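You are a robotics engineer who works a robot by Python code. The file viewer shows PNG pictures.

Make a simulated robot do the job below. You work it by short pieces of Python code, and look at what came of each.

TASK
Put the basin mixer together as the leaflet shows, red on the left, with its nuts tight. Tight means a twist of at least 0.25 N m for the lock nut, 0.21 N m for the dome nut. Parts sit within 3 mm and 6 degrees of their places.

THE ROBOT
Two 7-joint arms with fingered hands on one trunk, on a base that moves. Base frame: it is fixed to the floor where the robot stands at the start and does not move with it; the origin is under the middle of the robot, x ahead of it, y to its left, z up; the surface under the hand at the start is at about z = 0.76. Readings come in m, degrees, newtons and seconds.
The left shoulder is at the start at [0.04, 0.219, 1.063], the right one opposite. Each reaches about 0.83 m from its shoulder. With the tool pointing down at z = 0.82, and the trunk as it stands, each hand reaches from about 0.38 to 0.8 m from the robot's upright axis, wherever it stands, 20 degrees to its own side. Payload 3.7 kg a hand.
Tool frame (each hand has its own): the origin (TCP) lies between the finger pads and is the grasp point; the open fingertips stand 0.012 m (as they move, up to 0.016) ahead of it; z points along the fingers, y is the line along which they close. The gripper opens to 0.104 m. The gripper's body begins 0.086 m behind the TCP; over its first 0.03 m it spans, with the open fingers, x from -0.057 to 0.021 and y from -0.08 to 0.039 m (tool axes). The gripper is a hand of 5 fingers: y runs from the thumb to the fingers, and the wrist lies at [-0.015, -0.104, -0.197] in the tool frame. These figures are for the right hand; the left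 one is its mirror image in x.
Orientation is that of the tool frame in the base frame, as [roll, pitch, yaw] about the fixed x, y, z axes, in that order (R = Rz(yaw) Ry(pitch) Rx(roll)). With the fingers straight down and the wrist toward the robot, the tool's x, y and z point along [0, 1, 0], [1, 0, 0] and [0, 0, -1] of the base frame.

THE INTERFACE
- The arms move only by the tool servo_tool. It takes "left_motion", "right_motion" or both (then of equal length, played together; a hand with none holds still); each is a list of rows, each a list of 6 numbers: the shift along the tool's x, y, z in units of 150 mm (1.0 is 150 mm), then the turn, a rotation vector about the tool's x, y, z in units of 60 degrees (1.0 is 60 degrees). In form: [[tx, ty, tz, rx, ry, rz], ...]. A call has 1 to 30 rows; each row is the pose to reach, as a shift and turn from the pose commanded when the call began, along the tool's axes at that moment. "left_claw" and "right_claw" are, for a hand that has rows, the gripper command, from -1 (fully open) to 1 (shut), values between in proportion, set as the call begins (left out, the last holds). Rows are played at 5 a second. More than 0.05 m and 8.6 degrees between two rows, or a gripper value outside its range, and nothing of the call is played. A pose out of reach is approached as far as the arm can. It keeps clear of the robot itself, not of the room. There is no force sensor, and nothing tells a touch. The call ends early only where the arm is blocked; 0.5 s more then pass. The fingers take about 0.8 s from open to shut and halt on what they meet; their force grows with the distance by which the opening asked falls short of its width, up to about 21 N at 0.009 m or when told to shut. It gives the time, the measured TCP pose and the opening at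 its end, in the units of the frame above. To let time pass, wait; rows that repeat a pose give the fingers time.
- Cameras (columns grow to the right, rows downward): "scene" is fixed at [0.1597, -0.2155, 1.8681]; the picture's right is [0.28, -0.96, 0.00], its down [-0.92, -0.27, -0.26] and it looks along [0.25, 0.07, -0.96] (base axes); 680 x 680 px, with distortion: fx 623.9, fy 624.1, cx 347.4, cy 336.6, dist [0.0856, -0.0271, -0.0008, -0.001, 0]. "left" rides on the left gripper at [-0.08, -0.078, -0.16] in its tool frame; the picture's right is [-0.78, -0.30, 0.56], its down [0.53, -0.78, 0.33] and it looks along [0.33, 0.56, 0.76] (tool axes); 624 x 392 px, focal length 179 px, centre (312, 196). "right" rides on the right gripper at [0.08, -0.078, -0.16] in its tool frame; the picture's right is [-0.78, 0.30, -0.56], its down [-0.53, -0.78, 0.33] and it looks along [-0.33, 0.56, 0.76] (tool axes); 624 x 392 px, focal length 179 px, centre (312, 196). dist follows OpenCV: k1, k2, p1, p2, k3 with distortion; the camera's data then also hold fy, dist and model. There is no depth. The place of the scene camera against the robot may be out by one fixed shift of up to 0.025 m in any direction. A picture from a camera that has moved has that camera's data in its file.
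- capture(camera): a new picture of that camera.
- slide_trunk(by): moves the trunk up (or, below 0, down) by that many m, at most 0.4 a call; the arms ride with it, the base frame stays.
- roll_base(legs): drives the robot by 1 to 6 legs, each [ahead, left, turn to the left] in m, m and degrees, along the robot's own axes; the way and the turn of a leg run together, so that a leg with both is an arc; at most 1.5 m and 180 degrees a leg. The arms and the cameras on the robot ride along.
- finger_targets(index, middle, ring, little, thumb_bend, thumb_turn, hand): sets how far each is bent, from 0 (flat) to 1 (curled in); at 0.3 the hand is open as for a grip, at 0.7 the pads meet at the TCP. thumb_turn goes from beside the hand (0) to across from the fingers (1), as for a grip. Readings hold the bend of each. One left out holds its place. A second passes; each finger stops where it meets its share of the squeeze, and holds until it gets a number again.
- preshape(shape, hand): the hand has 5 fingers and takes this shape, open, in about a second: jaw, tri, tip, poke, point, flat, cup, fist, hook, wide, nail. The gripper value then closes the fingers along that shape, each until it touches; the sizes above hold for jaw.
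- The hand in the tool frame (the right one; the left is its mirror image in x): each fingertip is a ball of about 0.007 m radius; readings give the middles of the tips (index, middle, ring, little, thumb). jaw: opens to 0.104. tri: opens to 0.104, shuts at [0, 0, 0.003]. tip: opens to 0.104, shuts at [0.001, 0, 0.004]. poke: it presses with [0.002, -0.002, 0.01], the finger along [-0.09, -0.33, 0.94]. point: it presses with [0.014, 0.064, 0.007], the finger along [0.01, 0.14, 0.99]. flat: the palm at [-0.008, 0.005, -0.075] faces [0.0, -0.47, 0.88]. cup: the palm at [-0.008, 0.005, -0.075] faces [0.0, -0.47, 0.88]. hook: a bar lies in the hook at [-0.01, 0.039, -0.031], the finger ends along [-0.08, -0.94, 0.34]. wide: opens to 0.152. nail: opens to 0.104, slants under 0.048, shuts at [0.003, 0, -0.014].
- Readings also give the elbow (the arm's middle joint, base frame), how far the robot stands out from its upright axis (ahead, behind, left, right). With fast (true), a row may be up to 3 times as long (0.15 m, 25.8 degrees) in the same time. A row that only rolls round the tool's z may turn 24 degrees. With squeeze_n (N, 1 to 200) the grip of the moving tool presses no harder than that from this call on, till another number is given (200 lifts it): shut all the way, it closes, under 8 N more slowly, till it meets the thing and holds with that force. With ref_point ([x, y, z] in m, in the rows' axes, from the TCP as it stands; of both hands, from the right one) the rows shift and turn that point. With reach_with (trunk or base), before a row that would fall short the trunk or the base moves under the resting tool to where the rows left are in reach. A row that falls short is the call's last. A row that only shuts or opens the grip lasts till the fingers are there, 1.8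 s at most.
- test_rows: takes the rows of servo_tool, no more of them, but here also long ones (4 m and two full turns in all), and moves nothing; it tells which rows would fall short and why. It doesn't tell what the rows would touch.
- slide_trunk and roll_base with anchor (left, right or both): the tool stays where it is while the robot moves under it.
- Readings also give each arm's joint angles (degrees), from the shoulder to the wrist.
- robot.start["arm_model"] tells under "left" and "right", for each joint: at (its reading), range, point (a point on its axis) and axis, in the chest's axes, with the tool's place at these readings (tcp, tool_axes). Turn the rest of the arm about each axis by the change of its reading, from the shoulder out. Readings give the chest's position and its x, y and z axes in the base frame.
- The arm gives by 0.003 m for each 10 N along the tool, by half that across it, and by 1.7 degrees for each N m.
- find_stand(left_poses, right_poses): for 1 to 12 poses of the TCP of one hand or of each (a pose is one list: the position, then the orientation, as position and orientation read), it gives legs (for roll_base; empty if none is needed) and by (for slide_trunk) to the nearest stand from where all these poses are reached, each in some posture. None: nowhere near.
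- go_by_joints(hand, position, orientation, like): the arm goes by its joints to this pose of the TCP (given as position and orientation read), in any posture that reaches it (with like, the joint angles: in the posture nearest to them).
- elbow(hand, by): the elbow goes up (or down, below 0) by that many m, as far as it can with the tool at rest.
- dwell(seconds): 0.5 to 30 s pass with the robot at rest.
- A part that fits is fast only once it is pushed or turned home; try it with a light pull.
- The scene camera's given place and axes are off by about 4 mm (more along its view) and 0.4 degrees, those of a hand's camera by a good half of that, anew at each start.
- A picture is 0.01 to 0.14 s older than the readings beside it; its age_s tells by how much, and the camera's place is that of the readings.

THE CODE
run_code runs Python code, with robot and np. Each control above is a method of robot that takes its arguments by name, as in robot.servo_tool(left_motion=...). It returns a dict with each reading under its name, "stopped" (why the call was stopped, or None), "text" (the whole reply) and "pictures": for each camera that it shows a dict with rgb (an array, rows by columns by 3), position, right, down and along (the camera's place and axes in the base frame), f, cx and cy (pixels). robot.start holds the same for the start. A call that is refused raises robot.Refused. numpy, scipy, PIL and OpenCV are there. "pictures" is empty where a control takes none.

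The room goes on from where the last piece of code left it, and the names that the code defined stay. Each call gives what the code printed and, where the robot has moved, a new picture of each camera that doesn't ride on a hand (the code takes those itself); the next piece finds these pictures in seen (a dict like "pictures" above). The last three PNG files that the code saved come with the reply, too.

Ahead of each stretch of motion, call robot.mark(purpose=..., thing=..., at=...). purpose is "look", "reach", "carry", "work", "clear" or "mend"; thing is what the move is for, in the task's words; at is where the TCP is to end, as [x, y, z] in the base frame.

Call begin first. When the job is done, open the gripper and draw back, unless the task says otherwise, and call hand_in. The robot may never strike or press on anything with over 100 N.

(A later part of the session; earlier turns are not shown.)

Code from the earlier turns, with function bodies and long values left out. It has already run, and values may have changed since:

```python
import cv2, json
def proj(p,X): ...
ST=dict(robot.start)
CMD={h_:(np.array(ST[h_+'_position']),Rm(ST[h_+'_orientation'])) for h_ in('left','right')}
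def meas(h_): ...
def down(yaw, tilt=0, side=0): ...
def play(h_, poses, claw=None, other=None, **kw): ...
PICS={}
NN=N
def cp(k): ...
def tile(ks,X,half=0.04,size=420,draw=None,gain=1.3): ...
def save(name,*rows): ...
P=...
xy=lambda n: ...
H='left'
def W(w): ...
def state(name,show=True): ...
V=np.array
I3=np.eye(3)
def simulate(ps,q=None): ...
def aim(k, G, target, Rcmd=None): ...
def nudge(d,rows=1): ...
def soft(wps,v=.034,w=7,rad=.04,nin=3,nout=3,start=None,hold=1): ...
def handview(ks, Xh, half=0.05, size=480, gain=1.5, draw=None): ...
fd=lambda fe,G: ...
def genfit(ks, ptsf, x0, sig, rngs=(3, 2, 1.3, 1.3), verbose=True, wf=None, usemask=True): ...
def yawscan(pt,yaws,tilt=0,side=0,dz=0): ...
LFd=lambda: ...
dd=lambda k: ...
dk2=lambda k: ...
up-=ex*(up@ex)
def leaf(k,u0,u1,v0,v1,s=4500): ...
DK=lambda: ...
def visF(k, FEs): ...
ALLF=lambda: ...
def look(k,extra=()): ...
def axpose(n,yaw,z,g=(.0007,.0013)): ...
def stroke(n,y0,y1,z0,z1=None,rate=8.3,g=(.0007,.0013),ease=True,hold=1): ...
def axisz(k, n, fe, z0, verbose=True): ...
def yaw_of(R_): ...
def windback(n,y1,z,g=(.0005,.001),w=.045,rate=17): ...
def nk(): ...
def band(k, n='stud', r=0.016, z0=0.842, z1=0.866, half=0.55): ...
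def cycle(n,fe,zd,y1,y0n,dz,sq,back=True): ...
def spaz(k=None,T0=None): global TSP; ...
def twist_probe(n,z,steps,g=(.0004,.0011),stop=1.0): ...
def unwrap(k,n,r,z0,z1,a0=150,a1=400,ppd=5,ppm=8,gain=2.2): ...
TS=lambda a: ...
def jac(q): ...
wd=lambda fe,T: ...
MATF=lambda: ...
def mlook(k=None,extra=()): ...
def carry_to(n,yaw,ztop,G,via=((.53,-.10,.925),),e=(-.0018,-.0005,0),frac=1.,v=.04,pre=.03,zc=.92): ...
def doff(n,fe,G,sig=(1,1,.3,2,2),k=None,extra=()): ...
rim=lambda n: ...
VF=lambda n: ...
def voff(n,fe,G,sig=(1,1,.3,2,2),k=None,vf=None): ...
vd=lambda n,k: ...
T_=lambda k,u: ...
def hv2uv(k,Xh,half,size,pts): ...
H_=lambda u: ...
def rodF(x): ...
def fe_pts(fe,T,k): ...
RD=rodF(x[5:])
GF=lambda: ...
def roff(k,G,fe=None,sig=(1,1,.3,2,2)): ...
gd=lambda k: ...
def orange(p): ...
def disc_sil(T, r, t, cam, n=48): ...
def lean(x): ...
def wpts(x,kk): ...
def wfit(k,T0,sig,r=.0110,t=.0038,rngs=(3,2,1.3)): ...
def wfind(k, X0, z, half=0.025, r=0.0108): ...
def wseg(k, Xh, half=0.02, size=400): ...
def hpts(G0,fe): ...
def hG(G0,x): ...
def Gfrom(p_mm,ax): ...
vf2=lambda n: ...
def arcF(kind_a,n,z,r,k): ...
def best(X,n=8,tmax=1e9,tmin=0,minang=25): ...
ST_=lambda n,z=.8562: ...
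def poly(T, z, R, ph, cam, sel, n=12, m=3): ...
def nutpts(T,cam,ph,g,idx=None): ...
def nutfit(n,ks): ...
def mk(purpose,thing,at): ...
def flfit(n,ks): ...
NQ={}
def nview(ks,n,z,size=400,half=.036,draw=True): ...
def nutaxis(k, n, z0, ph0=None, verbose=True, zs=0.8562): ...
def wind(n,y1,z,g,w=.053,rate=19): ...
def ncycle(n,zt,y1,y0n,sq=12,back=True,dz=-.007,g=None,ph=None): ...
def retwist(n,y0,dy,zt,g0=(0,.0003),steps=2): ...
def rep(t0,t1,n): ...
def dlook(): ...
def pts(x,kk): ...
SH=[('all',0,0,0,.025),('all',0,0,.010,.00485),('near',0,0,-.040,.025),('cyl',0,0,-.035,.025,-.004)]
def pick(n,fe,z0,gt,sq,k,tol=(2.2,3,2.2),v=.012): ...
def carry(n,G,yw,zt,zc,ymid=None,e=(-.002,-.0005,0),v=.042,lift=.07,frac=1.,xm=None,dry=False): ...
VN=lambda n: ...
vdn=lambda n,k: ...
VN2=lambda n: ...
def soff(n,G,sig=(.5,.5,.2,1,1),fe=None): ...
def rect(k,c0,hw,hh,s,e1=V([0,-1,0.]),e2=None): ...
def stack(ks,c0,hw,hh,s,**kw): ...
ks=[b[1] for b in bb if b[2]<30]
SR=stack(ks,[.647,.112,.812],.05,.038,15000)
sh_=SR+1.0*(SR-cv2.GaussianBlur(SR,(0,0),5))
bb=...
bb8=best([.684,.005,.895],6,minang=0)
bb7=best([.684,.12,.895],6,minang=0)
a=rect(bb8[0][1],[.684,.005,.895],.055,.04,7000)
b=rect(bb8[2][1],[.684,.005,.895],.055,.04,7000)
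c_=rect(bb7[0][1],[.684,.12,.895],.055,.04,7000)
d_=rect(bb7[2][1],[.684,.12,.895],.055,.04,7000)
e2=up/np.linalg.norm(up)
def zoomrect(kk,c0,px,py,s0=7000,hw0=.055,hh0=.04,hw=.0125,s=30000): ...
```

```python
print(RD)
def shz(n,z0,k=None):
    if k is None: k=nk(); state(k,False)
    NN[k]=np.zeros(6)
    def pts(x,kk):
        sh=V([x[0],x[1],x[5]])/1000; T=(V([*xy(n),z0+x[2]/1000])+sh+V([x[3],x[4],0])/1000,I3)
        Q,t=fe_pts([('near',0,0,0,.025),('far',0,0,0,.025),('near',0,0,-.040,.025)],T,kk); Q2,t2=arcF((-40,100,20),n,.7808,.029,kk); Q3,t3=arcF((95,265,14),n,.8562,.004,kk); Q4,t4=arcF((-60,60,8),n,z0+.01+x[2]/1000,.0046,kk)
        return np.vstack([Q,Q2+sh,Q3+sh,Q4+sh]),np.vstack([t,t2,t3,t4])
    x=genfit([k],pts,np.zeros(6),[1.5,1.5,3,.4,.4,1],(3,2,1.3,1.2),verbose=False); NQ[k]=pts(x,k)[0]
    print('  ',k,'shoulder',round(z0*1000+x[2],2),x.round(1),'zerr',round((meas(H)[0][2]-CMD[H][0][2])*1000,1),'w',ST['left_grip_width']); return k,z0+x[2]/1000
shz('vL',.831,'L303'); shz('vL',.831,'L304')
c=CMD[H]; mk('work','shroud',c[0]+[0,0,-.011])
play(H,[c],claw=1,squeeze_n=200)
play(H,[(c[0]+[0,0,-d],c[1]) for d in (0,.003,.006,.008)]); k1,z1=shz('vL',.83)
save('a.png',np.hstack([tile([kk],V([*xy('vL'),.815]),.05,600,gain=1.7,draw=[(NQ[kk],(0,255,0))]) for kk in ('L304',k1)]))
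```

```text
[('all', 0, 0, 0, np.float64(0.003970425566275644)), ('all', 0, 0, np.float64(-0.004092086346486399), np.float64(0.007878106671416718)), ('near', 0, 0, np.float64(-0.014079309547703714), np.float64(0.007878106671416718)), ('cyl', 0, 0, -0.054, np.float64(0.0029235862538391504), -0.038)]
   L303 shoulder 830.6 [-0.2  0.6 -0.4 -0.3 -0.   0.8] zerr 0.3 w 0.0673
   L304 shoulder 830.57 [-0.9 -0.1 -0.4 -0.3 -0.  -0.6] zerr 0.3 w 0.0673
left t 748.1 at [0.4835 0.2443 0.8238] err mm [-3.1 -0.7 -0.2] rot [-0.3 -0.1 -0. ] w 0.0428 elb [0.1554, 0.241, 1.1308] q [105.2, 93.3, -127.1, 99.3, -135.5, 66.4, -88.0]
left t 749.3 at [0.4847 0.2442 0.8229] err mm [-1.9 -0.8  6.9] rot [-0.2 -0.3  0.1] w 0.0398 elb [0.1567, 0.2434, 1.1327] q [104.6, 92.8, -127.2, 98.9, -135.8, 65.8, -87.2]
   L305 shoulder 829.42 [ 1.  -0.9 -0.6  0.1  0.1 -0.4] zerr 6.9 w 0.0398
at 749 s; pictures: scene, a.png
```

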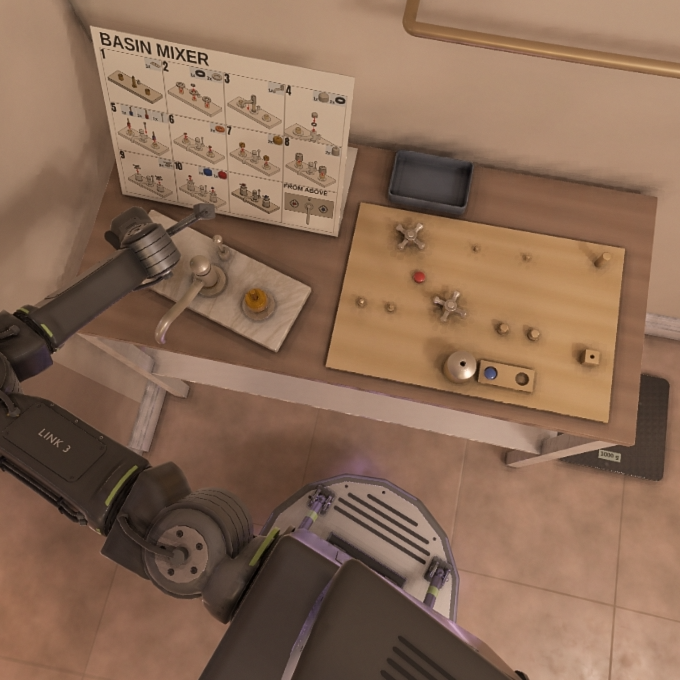

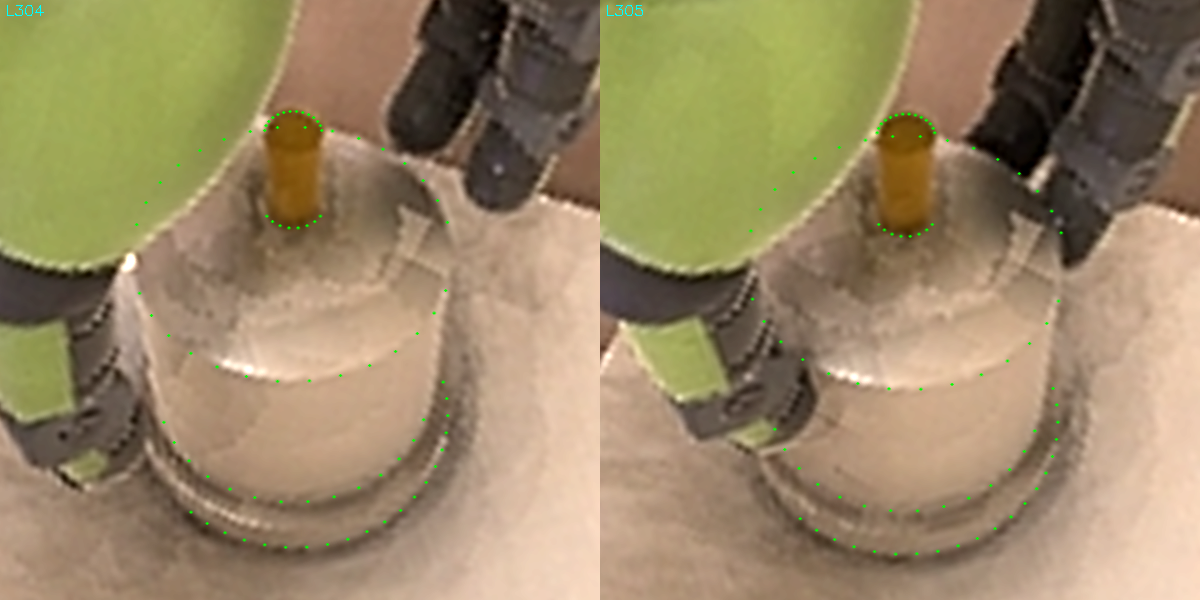

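```python
nudge([0,0,-.004],2); k2,z2=shz('vL',.829)
save('a.png',np.hstack([tile([kk],V([*xy('vL'),.815]),.05,600,gain=1.7,draw=[(NQ[kk],(0,255,0))]) for kk in (k1,k2)]))
```

```text
left t 750.0 at [0.484  0.2439 0.8212] err mm [-2.6 -1.1  9.2] rot [ 0.1 -0.4  0.1] w 0.0396 elb [0.158, 0.2433, 1.1294] q [104.3, 92.5, -127.3, 98.7, -136.0, 65.5, -86.8]
   L306 shoulder 829.51 [ 1.3  0.   0.5  0.1  0.1 -1.5] zerr 9.2 w 0.0396
at 750 s; pictures: scene, a.png
```

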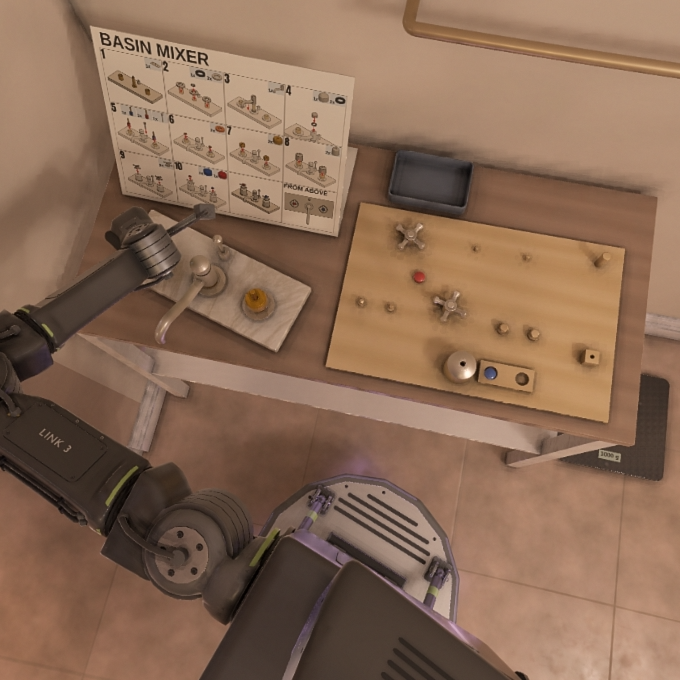

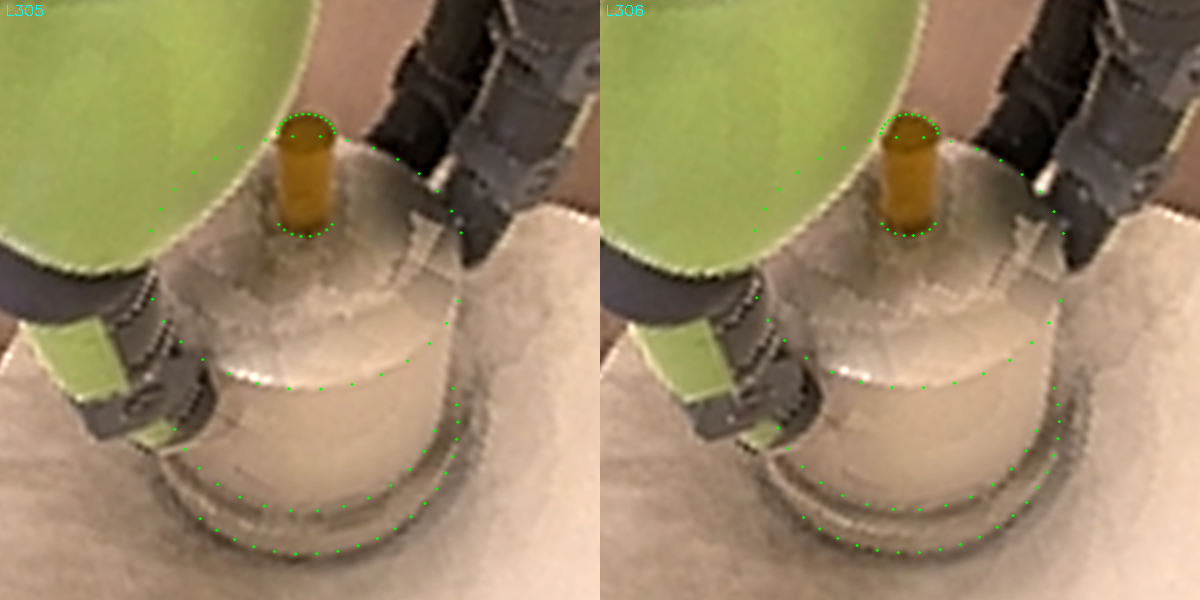

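```python
c=CMD[H]; print(c[0])
play(H,[(V([c[0][0],c[0][1],z_]),c[1]) for z_ in (.818,.823,.8255)]); k3,z3=shz('vL',.830)
save('a.png',np.hstack([tile([kk],V([*xy('vL'),.815]),.05,600,gain=1.7,draw=[(NQ[kk],(0,255,0))]) for kk in (k2,k3)]))
```

```text
[0.4866 0.245  0.812 ]
left t 751.1 at [0.4846 0.2446 0.8253] err mm [-2.  -0.4 -0.2] rot [-0.2 -0.1  0.1] w 0.0384 elb [0.1538, 0.2412, 1.129] q [104.5, 93.3, -126.2, 99.5, -135.5, 66.7, -88.1]
   L307 shoulder 831.45 [-0.5  0.2  1.5 -0.1 -0.1 -1.2] zerr -0.2 w 0.0384
at 751 s; pictures: scene, a.png
```

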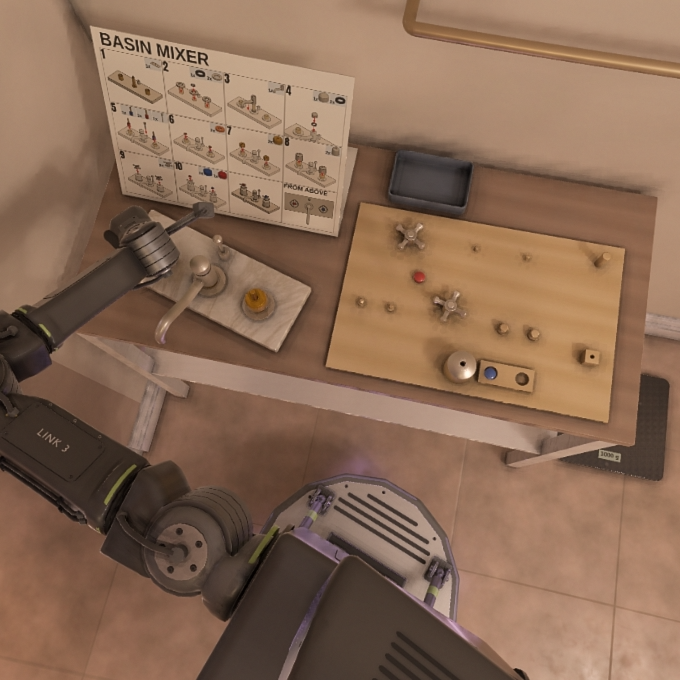

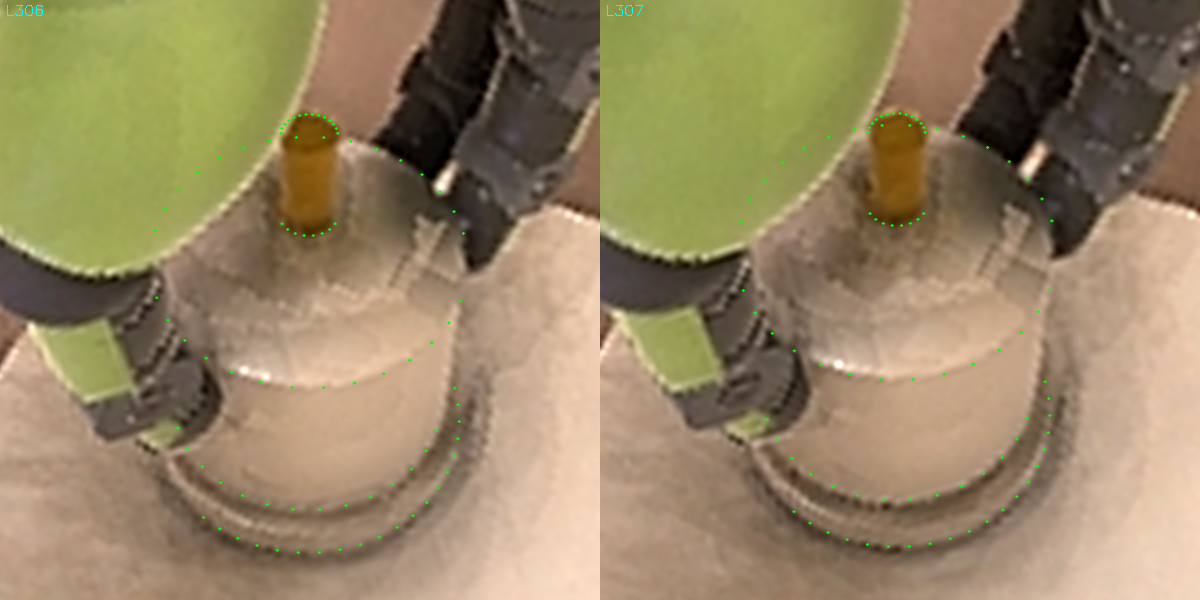

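```python
c=CMD[H]; mk('carry','shroud',[c[0][0],c[0][1],.822])
play(H,[(V([c[0][0],c[0][1],z_]),c[1]) for z_ in (.8225,.8195)])
mk('clear','shroud',[c[0][0],c[0][1],.824])
play(H,[(V([c[0][0],c[0][1],z_]),c[1]) for z_ in (.821,.823,.824)],claw=W(.066))
k4,z4=shz('vL',.830)
save('a.png',np.hstack([tile([kk],V([*xy('vL'),.815]),.05,600,gain=1.7) for kk in ('L304',k4)]))
```

```text
left t 752.0 at [0.4851 0.244  0.8227] err mm [-1.5 -1.   3.2] rot [-0.2 -0.1 -0. ] w 0.0402 elb [0.1573, 0.2435, 1.1329] q [104.0, 92.9, -126.5, 99.0, -135.7, 66.0, -87.4]
left t 753.1 at [0.484  0.2448 0.8233] err mm [-2.6 -0.2 -0.7] rot [-0.3 -0.  -0. ] w 0.0667 elb [0.1562, 0.2435, 1.1307] q [104.1, 93.0, -126.2, 99.1, -135.4, 66.3, -87.9]
   L308 shoulder 829.37 [ 0.3  0.  -0.6  0.1 -0.2 -0.9] zerr -0.7 w 0.0667
at 753 s; pictures: scene, a.png
```

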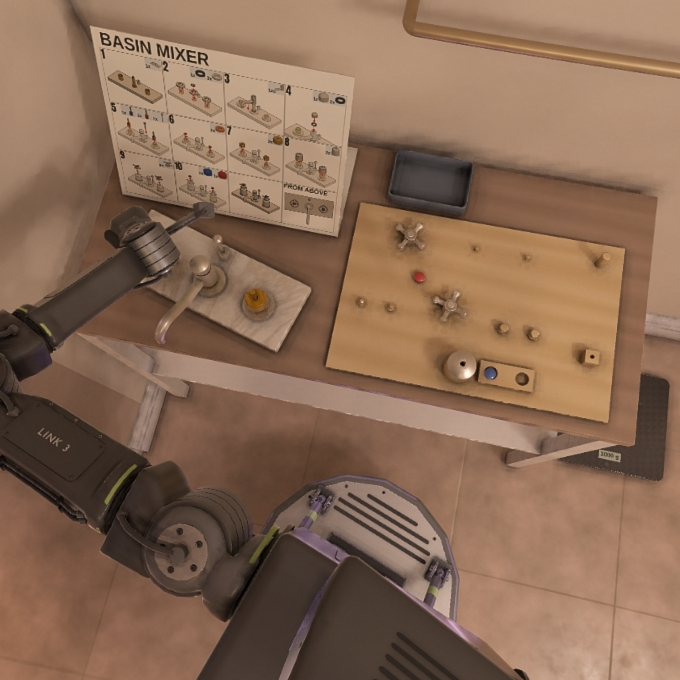

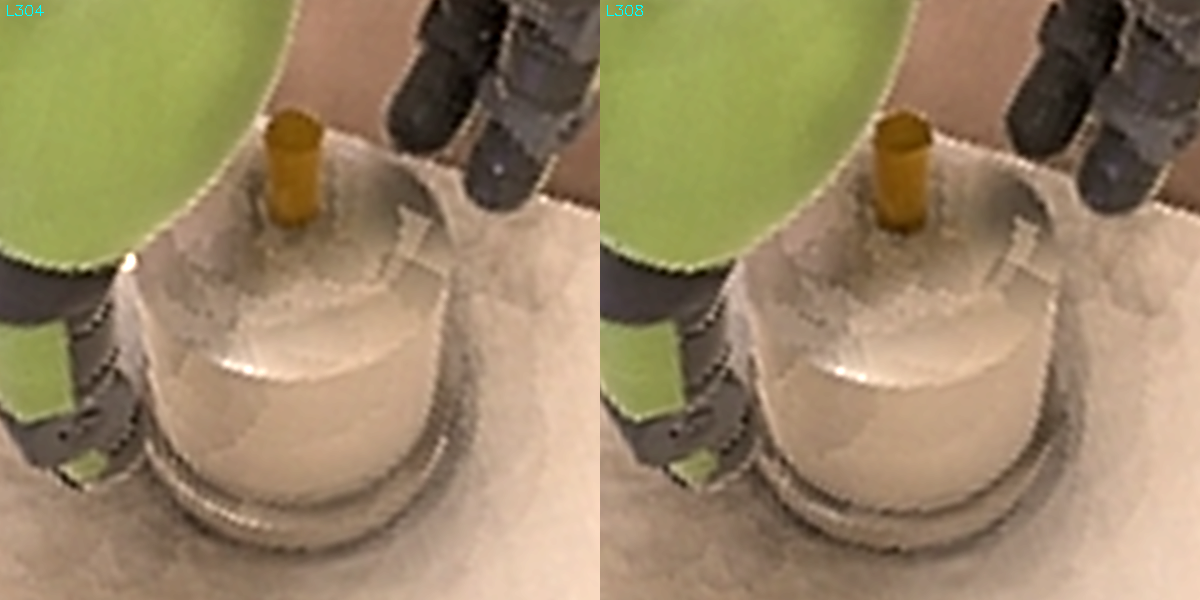

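```python
def goto(n,yw,zh,zc,lift,w=None,xm=None,thing='',prev='',g=(.0005,.0005),e=(-.0022,0,0),ymid=None,tilt=0,zend=None,run=True):
    c=CMD[H]; Rb=down(yw,tilt); tg=(V([*xy(n),zh])-V(e)-Rb@V([*g,0]),Rb); y0=yaw_of(c[1]); ymid=(y0+yw)/2 if ymid is None else ymid
    d=tg[0]-c[0]; d[2]=0; u=d/np.linalg.norm(d); p2=V([*(c[0]+d*.5)[:2],zc])
    if xm is not None: p2[0]=xm
    ps=soft([(c[0]+[0,0,lift],down(y0+(ymid-y0)*.15)),(p2,down(ymid)),(tg[0]-u*.015+[0,0,.025],down(yw+(ymid-yw)*.1,tilt)),tg],v=.046,w=8.2,rad=.025,nin=1,nout=2,hold=0)
    simulate(ps)
    if not run: print(np.array([[*p,yaw_of(R_)] for p,R_ in ps]).round(3).tolist()); return ps
    mk('reach',thing,[*xy(n),zend if zend else zh]); play(H,ps,**({} if w is None else dict(claw=W(w),squeeze_n=200)))
ps=goto('shB',45,.845,.9,.082,run=False)
```

```text
sim: rows 17 margin 9.4 elbow ymax 0.248 end q [  89.    7. -108.   94. -112.  104.  -33.] [ 0.3881 -0.1211  1.1315]
[[0.487, 0.245, 0.847, 54.778], [0.487, 0.244, 0.888, 54.396], [0.483, 0.208, 0.905, 53.688], [0.48, 0.167, 0.904, 53.088], [0.476, 0.126, 0.904, 52.487], [0.472, 0.08, 0.903, 51.82], [0.469, 0.039, 0.902, 51.22], [0.465, -0.007, 0.901, 50.553], [0.461, -0.048, 0.899, 49.948], [0.458, -0.089, 0.895, 49.281], [0.454, -0.134, 0.89, 48.541], [0.45, -0.175, 0.886, 47.874], [0.446, -0.22, 0.881, 47.134], [0.443, -0.261, 0.876, 46.467], [0.439, -0.306, 0.872, 45.727], [0.437, -0.328, 0.857, 45.235], [0.436, -0.335, 0.845, 45.0]]
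at 753 s; pictures: none, as the robot has not moved
```

```python
goto('shB',45,.845,.9,.082,thing='shroud',zend=.802)
k=mlook()
GS,k=pick('shB',SH,.8086,[.3,.3,-7.5],12,k)
```

```text
sim: rows 17 margin 9.4 elbow ymax 0.248 end q [  89.    7. -108.   94. -112.  104.  -33.] [ 0.3881 -0.1211  1.1315]
left t 757.5 at [ 0.4322 -0.3361  0.846 ] err mm [-3.9 -1.1  1. ] rot [-0.1  0.1 -0.1] w 0.0671 elb [0.3862, -0.1287, 1.1561] q [94.2, 5.8, -113.3, 95.6, -106.9, 98.6, -29.9]
L309 pose corr [ 0.44  0.11 -0.32 -0.06 -0.   -0.01] rms 1.02
  tcp [ 0.4337 -0.3374  0.8437] err [-2.3 -2.4 -1.3] n 3 w 0.0671 tips [[-9.2, 39.8, 4.3], [9.5, 39.9, 4.3], [0.7, -41.6, 4.0]]
 fit L309 d [ 0.99 -0.61 -0.01 -0.05  0.04] sd [0.09 0.13 0.1  0.19 0.18] med 0.17 n 92
[ 0.0011  0.002  -0.0427]
left t 759.2 at [ 0.4343 -0.3326  0.8041] err mm [-2.9  0.4  1.8] rot [-0.1  0.1 -0.1] w 0.0671 elb [0.3858, -0.134, 1.1324] q [89.8, 5.0, -116.6, 92.9, -110.6, 95.3, -28.9]
L310 pose corr [-0.09  0.66 -0.79 -0.01  0.    0.  ] rms 1.08
  tcp [ 0.4358 -0.3333  0.8022] err [-1.4 -0.3 -0.2] n 3 w 0.0671 tips [[-9.2, 39.8, 4.3], [9.5, 39.9, 4.3], [0.7, -41.6, 4.0]]
 fit L310 d [ 1.11 -0.65 -0.   -0.12  0.05] sd [0.1  0.14 0.1  0.19 0.18] med 0.32 n 86
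[ 0.435  -0.335   0.8086] [-0.5776 -1.778  -6.4241]
left t 760.7 at [ 0.434  -0.333   0.8041] err mm [-3.2  0.   1.8] rot [-0.1  0.1 -0.1] w 0.0427 elb [0.3846, -0.1344, 1.1328] q [89.8, 5.0, -116.6, 92.9, -110.6, 95.3, -28.9]
L311 pose corr [-0.    0.74 -0.9  -0.04  0.    0.01] rms 1.12
  tcp [ 0.4356 -0.3337  0.802 ] err [-1.6 -0.7 -0.3] n 3 w 0.0427 tips [[-9.3, 26.3, 4.1], [9.4, 26.8, 4.4], [-0.2, -32.1, 3.5]]
 fit L311 d [-0.14 -0.29 -0.01 -0.28 -0.18] sd [0.09 0.14 0.1  0.37 0.31] med 0.23 n 83
  in hand mm [-0.6  -1.63 -6.56] axis [0.43 0.01]
at 761 s; pictures: scene, a.png
```

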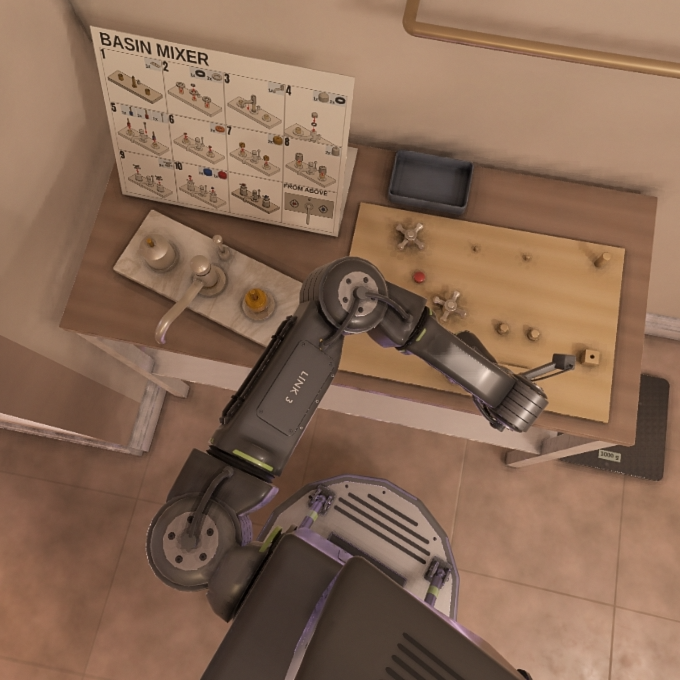

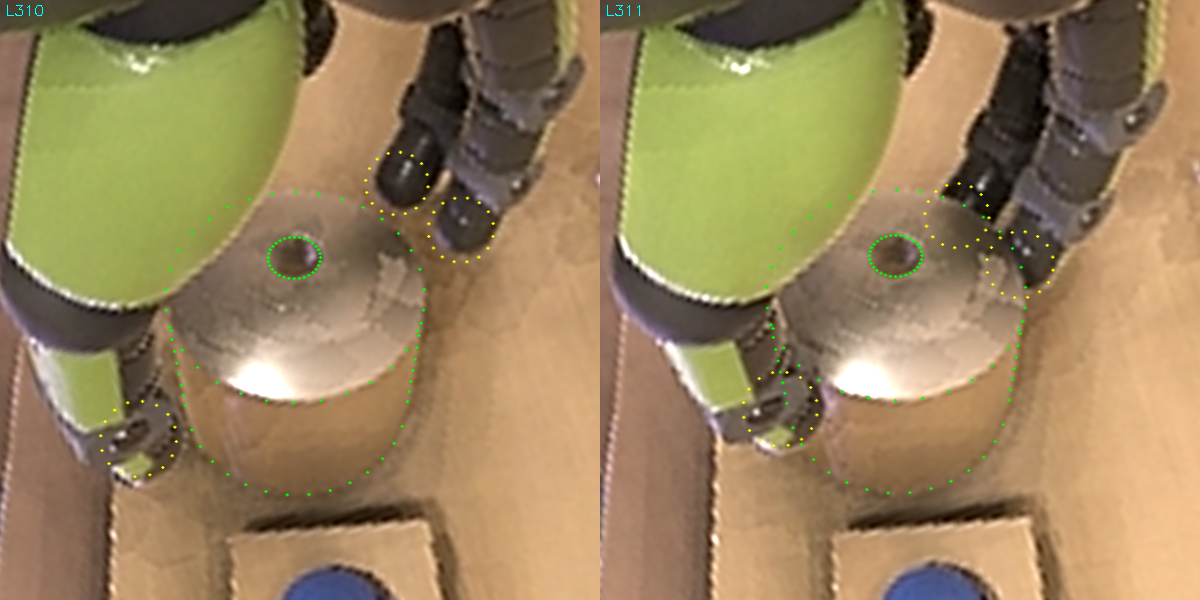

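```python
spaz()
ps=carry('vR',GS,66,.872,.905,lift=.055)
mk('carry','shroud',ps[-1][0]); play(H,ps)
k,T,Gn,o=voff('vR',SH,GS,sig=(1.,1.,.2,2,2),vf=VN('vR'))
save('a.png',np.hstack([handview([k],[0,0,.03],.065,700,draw=lambda kk: fd(SH,Gn)(kk)+vdn('vR',kk)+ST_('vR')),tile([k],V([*xy('vL'),.815]),.05,700,gain=1.7)]))
```

```text
spout az S312 167.07
sim: rows 15 margin 13.3 elbow ymax 0.194 end q [ 108.   72. -128.  123. -124.   95.  -46.] [0.2571 0.1924 1.1682]
[[0.437, -0.332, 0.815, 45.595], [0.437, -0.328, 0.84, 46.802], [0.438, -0.299, 0.866, 48.993], [0.439, -0.262, 0.876, 50.728], [0.44, -0.222, 0.888, 52.656], [0.441, -0.186, 0.898, 54.391], [0.443, -0.145, 0.905, 56.441], [0.444, -0.107, 0.905, 58.4], [0.445, -0.066, 0.905, 60.575], [0.446, -0.028, 0.905, 62.534], [0.447, 0.014, 0.905, 64.709], [0.448, 0.039, 0.894, 66.0], [0.448, 0.043, 0.874, 66.0], [0.448, 0.045, 0.865, 66.0], [0.448, 0.045, 0.865, 66.0]]
left t 764.8 at [0.4452 0.0449 0.8663] err mm [-3.   0.2  0.9] rot [-0.3  0.1  0. ] w 0.0411 elb [0.2537, 0.1922, 1.1641] q [107.8, 72.5, -126.8, 123.6, -123.5, 96.2, -46.1]
L312 pose corr [-0.53 -0.56 -0.24 -0.    0.    0.  ] rms 0.98
 fit L312 d [-0.66 -0.31 -0.09 -0.45 -0.41] sd [0.12 0.15 0.19 0.32 0.34] med 0.24 n 85
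  in hand mm [-0.12 -2.19 -6.47] axis [0.99 0.25]
  L312 off [ -0.9  -0.4 871.2] tilt [-0.3  0.7] err [-2.2 -0.6 -0.7] 0.0411
at 765 s; pictures: scene, a.png
```

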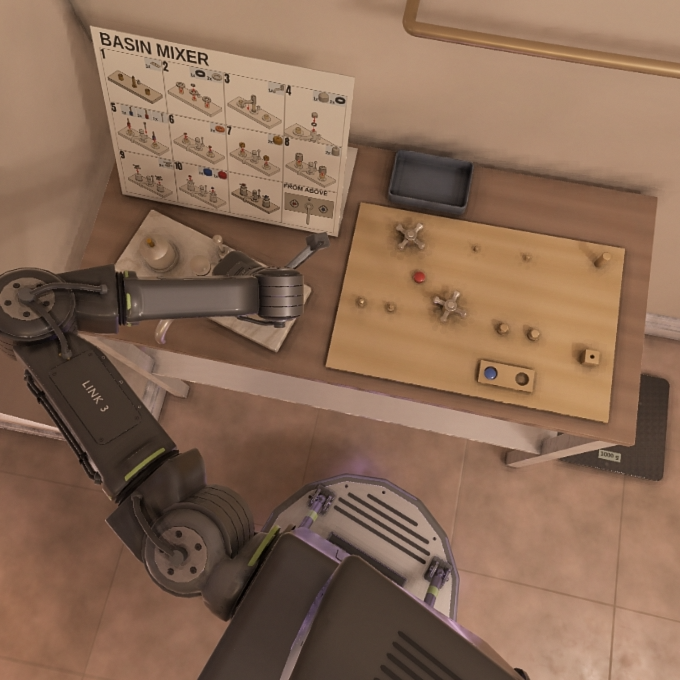

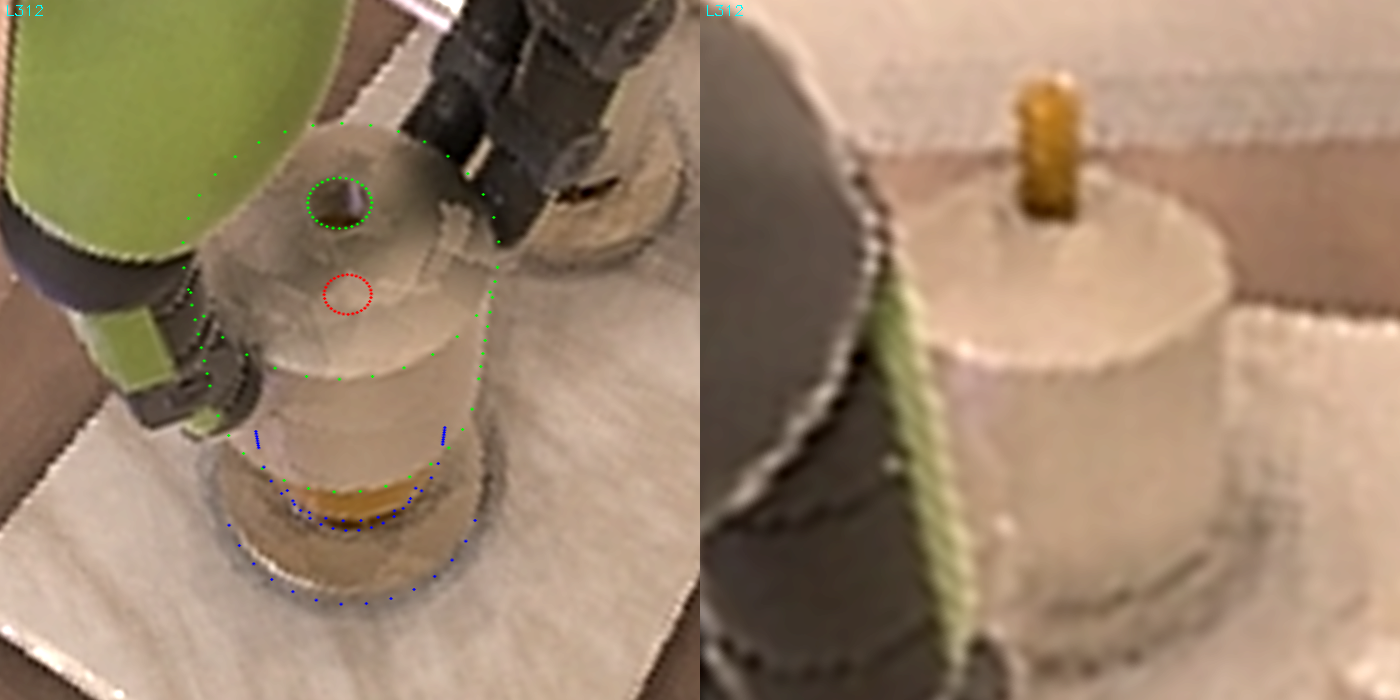

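```python
GS=Gn; tg=aim(k,GS,V([*xy('vR'),.8575])+[-.0002,.0003,0]); print(tg[0]-CMD[H][0])
ps=soft([tg,(tg[0]+[0,0,-.0105],tg[1])],v=.004,nin=0,nout=1,rad=.002,hold=0); play(H,ps)
k,T,Gn,o=soff('vR',GS,sig=(.5,.5,.6,2,2))
save('a.png',np.hstack([handview([k],[0,0,.015],.06,700,draw=lambda kk: fd(SH,Gn)(kk)+ST_('vR')),handview([k],[0.0,-.002,-.016],.016,700,gain=2)]))
```

```text
[ 0.0007  0.0007 -0.0137]
left t 766.5 at [0.4463 0.0462 0.842 ] err mm [-2.6  0.8  0.8] rot [-0.3  0.1  0. ] w 0.0411 elb [0.2647, 0.1909, 1.1622] q [104.2, 71.1, -127.7, 121.9, -125.8, 93.2, -44.0]
L313 pose corr [-0.53 -1.92  1.06  0.    0.    0.  ] rms 1.24
 fit L313 d [-0.23  0.02 -0.31  0.33 -0.09] sd [0.12 0.24 0.38 0.31 0.29] med 0.15 n 84
  in hand mm [ 0.1  -2.26 -6.16] axis [ 0.93 -0.09]
  L313 off [ -0.2  -1.9 848.8] tilt [-0.4  0.4] err [-2.  -2.8  1.4] 0.0411
at 767 s; pictures: scene, a.png
```

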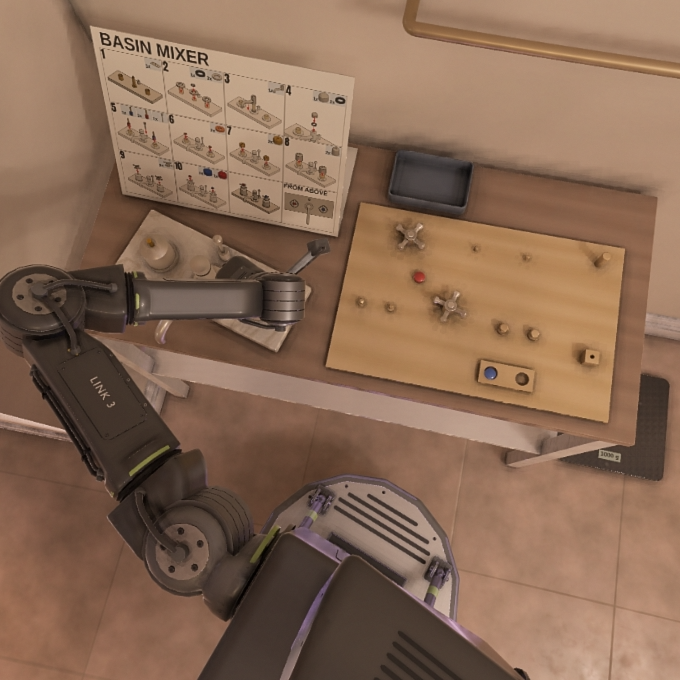

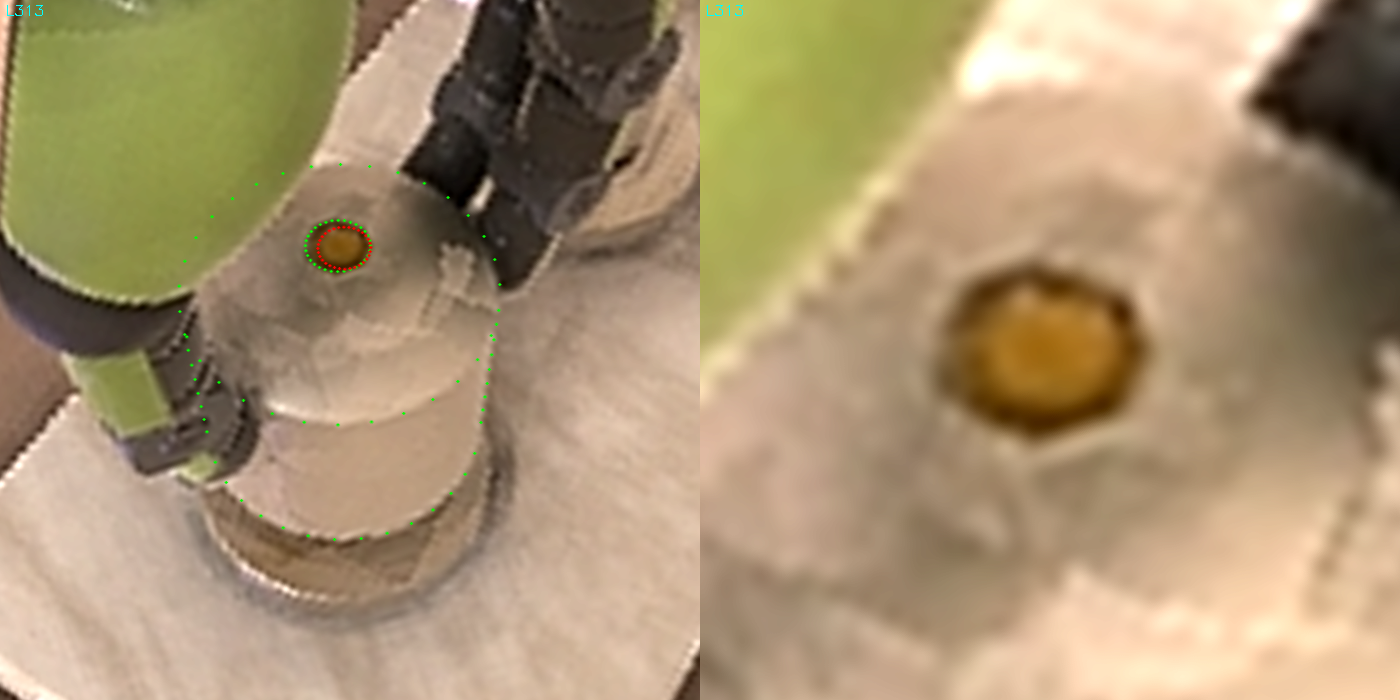

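```python
c=CMD[H]; tg=(V([c[0][0]+.0002,c[0][1],.8190]),c[1]); mk('carry','shroud',tg[0])
play(H,soft([tg],v=.006,nin=1,nout=3,hold=0)); k1,z1=shz('vR',.83)
if z1<.8315:
    c=CMD[H]; mk('clear','shroud',c[0]+[0,0,.005])
    play(H,[(c[0]+[0,0,d],c[1]) for d in (.002,.004,.005)],claw=W(.066),squeeze_n=200)
k2,z2=shz('vR',.83)
save('a.png',np.hstack([tile([kk],V([*xy('vR'),.815]),.05,600,gain=1.7,draw=[(NQ[kk],(0,255,0))]) for kk in (k1,k2)]))
```

```text
left t 768.0 at [0.4467 0.0452 0.8246] err mm [-2.4 -0.2  5.6] rot [-0.1  0.   0.1] w 0.0411 elb [0.2678, 0.1903, 1.1441] q [99.2, 70.6, -125.2, 120.7, -127.8, 92.3, -43.0]
   L314 shoulder 829.83 [ 0.8  1.  -0.2 -0.3  0.1 -0.2] zerr 5.6 w 0.0411
left t 769.0 at [0.4467 0.0451 0.8256] err mm [-2.4 -0.3  1.6] rot [-0.2  0.3  0. ] w 0.0673 elb [0.2678, 0.1903, 1.1441] q [99.5, 70.8, -125.0, 121.0, -127.5, 92.7, -43.2]
   L315 shoulder 829.27 [ 1.4  1.4 -0.7 -0.2  0.1  1. ] zerr 1.6 w 0.0673
at 769 s; pictures: scene, a.png
```

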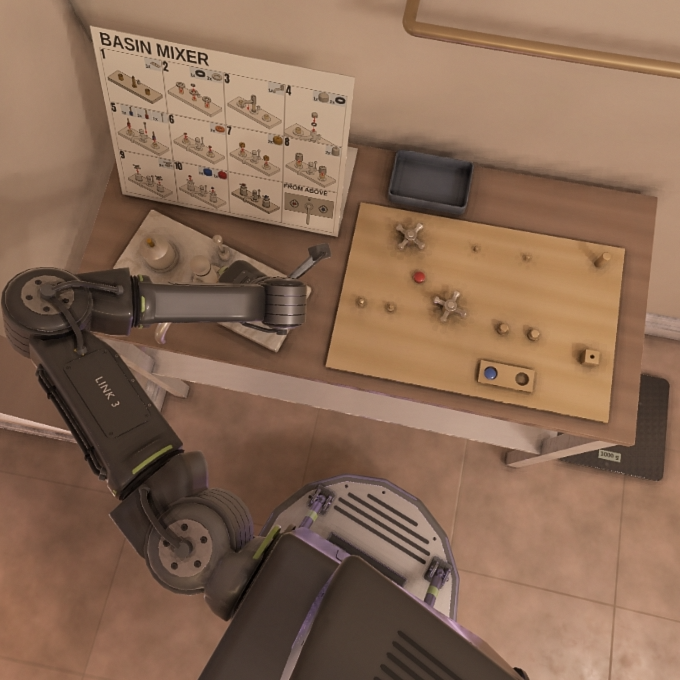

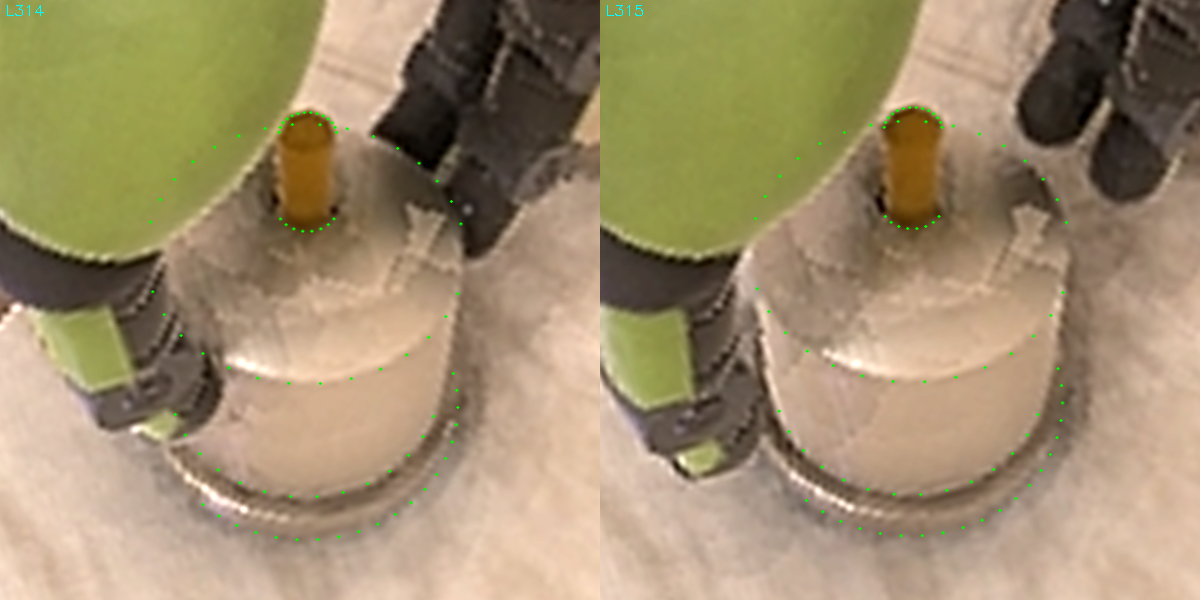

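```python
P.update(hAx=.651,hAy=-.187,hBx=.539,hBy=-.292)
bA=best([*xy('hA'),.79],30,minang=0); bB=best([*xy('hB'),.79],30,minang=0)
print([(float(b[0]),b[1],b[2]) for b in bA]); print([(float(b[0]),b[1],b[2]) for b in bB])
bA2=best([*xy('hA'),.79],4,minang=55); bB2=best([*xy('hB'),.79],4,minang=55)
save('a.png',tile([b[1] for b in bA[:4]],V([*xy('hA'),.787]),.045,400,gain=1.5),tile([b[1] for b in bA2],V([*xy('hA'),.787]),.045,400,gain=1.5),tile([b[1] for b in bB[:4]],V([*xy('hB'),.787]),.045,400,gain=1.5),tile([b[1] for b in bB2],V([*xy('hB'),.787]),.045,400,gain=1.5))
```

```text
[(0.35, 'L200', 38), (0.35, 'L201', 38), (0.36, 'L204', 36), (0.37, 'L203', 36), (0.38, 'L205', 37), (0.38, 'L206', 39), (0.38, 'L207', 38), (0.38, 'L208', 38), (0.39, 'L199', 35), (0.48, 'L202', 32), (0.5, 'L209', 33), (0.7, 'L21', 42), (0.74, 'L116', 49), (0.79, 'L216', 45), (0.8, 'L120', 45), (0.8, 'L217', 45), (0.82, 'L119', 44), (0.84, 'L215', 42), (0.86, 'L299', 50), (0.87, 'L298', 50), (0.91, 'L118', 41), (0.91, 'L218', 40), (0.92, 'L225', 32), (0.92, 'L226', 32), (1.04, 'L297', 44), (1.07, 'L117', 35), (1.07, 'L224', 27), (1.08, 'L109', 50), (1.09, 'L121', 34), (1.12, 'L193', 51)]
[(0.43, 'L120', 12), (0.44, 'L119', 12), (0.51, 'L216', 8), (0.51, 'L217', 8), (0.52, 'L118', 10), (0.52, 'L225', 26), (0.52, 'L226', 26), (0.55, 'L193', 31), (0.55, 'L194', 31), (0.55, 'L215', 7), (0.55, 'L298', 22), (0.55, 'L299', 22), (0.61, 'L218', 7), (0.65, 'L192', 28), (0.66, 'L117', 9), (0.67, 'L195', 27), (0.67, 'L196', 27), (0.67, 'L224', 21), (0.68, 'L121', 8), (0.7, 'L197', 43), (0.71, 'L297', 18), (0.72, 'L198', 48), (0.73, 'L176', 43), (0.74, 'L177', 42), (0.77, 'L169', 32), (0.78, 'L168', 31), (0.79, 'L15', 47), (0.82, 'L14', 46), (0.83, 'L10', 47), (0.83, 'L12', 48)]
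at 769 s; pictures: a.png
```

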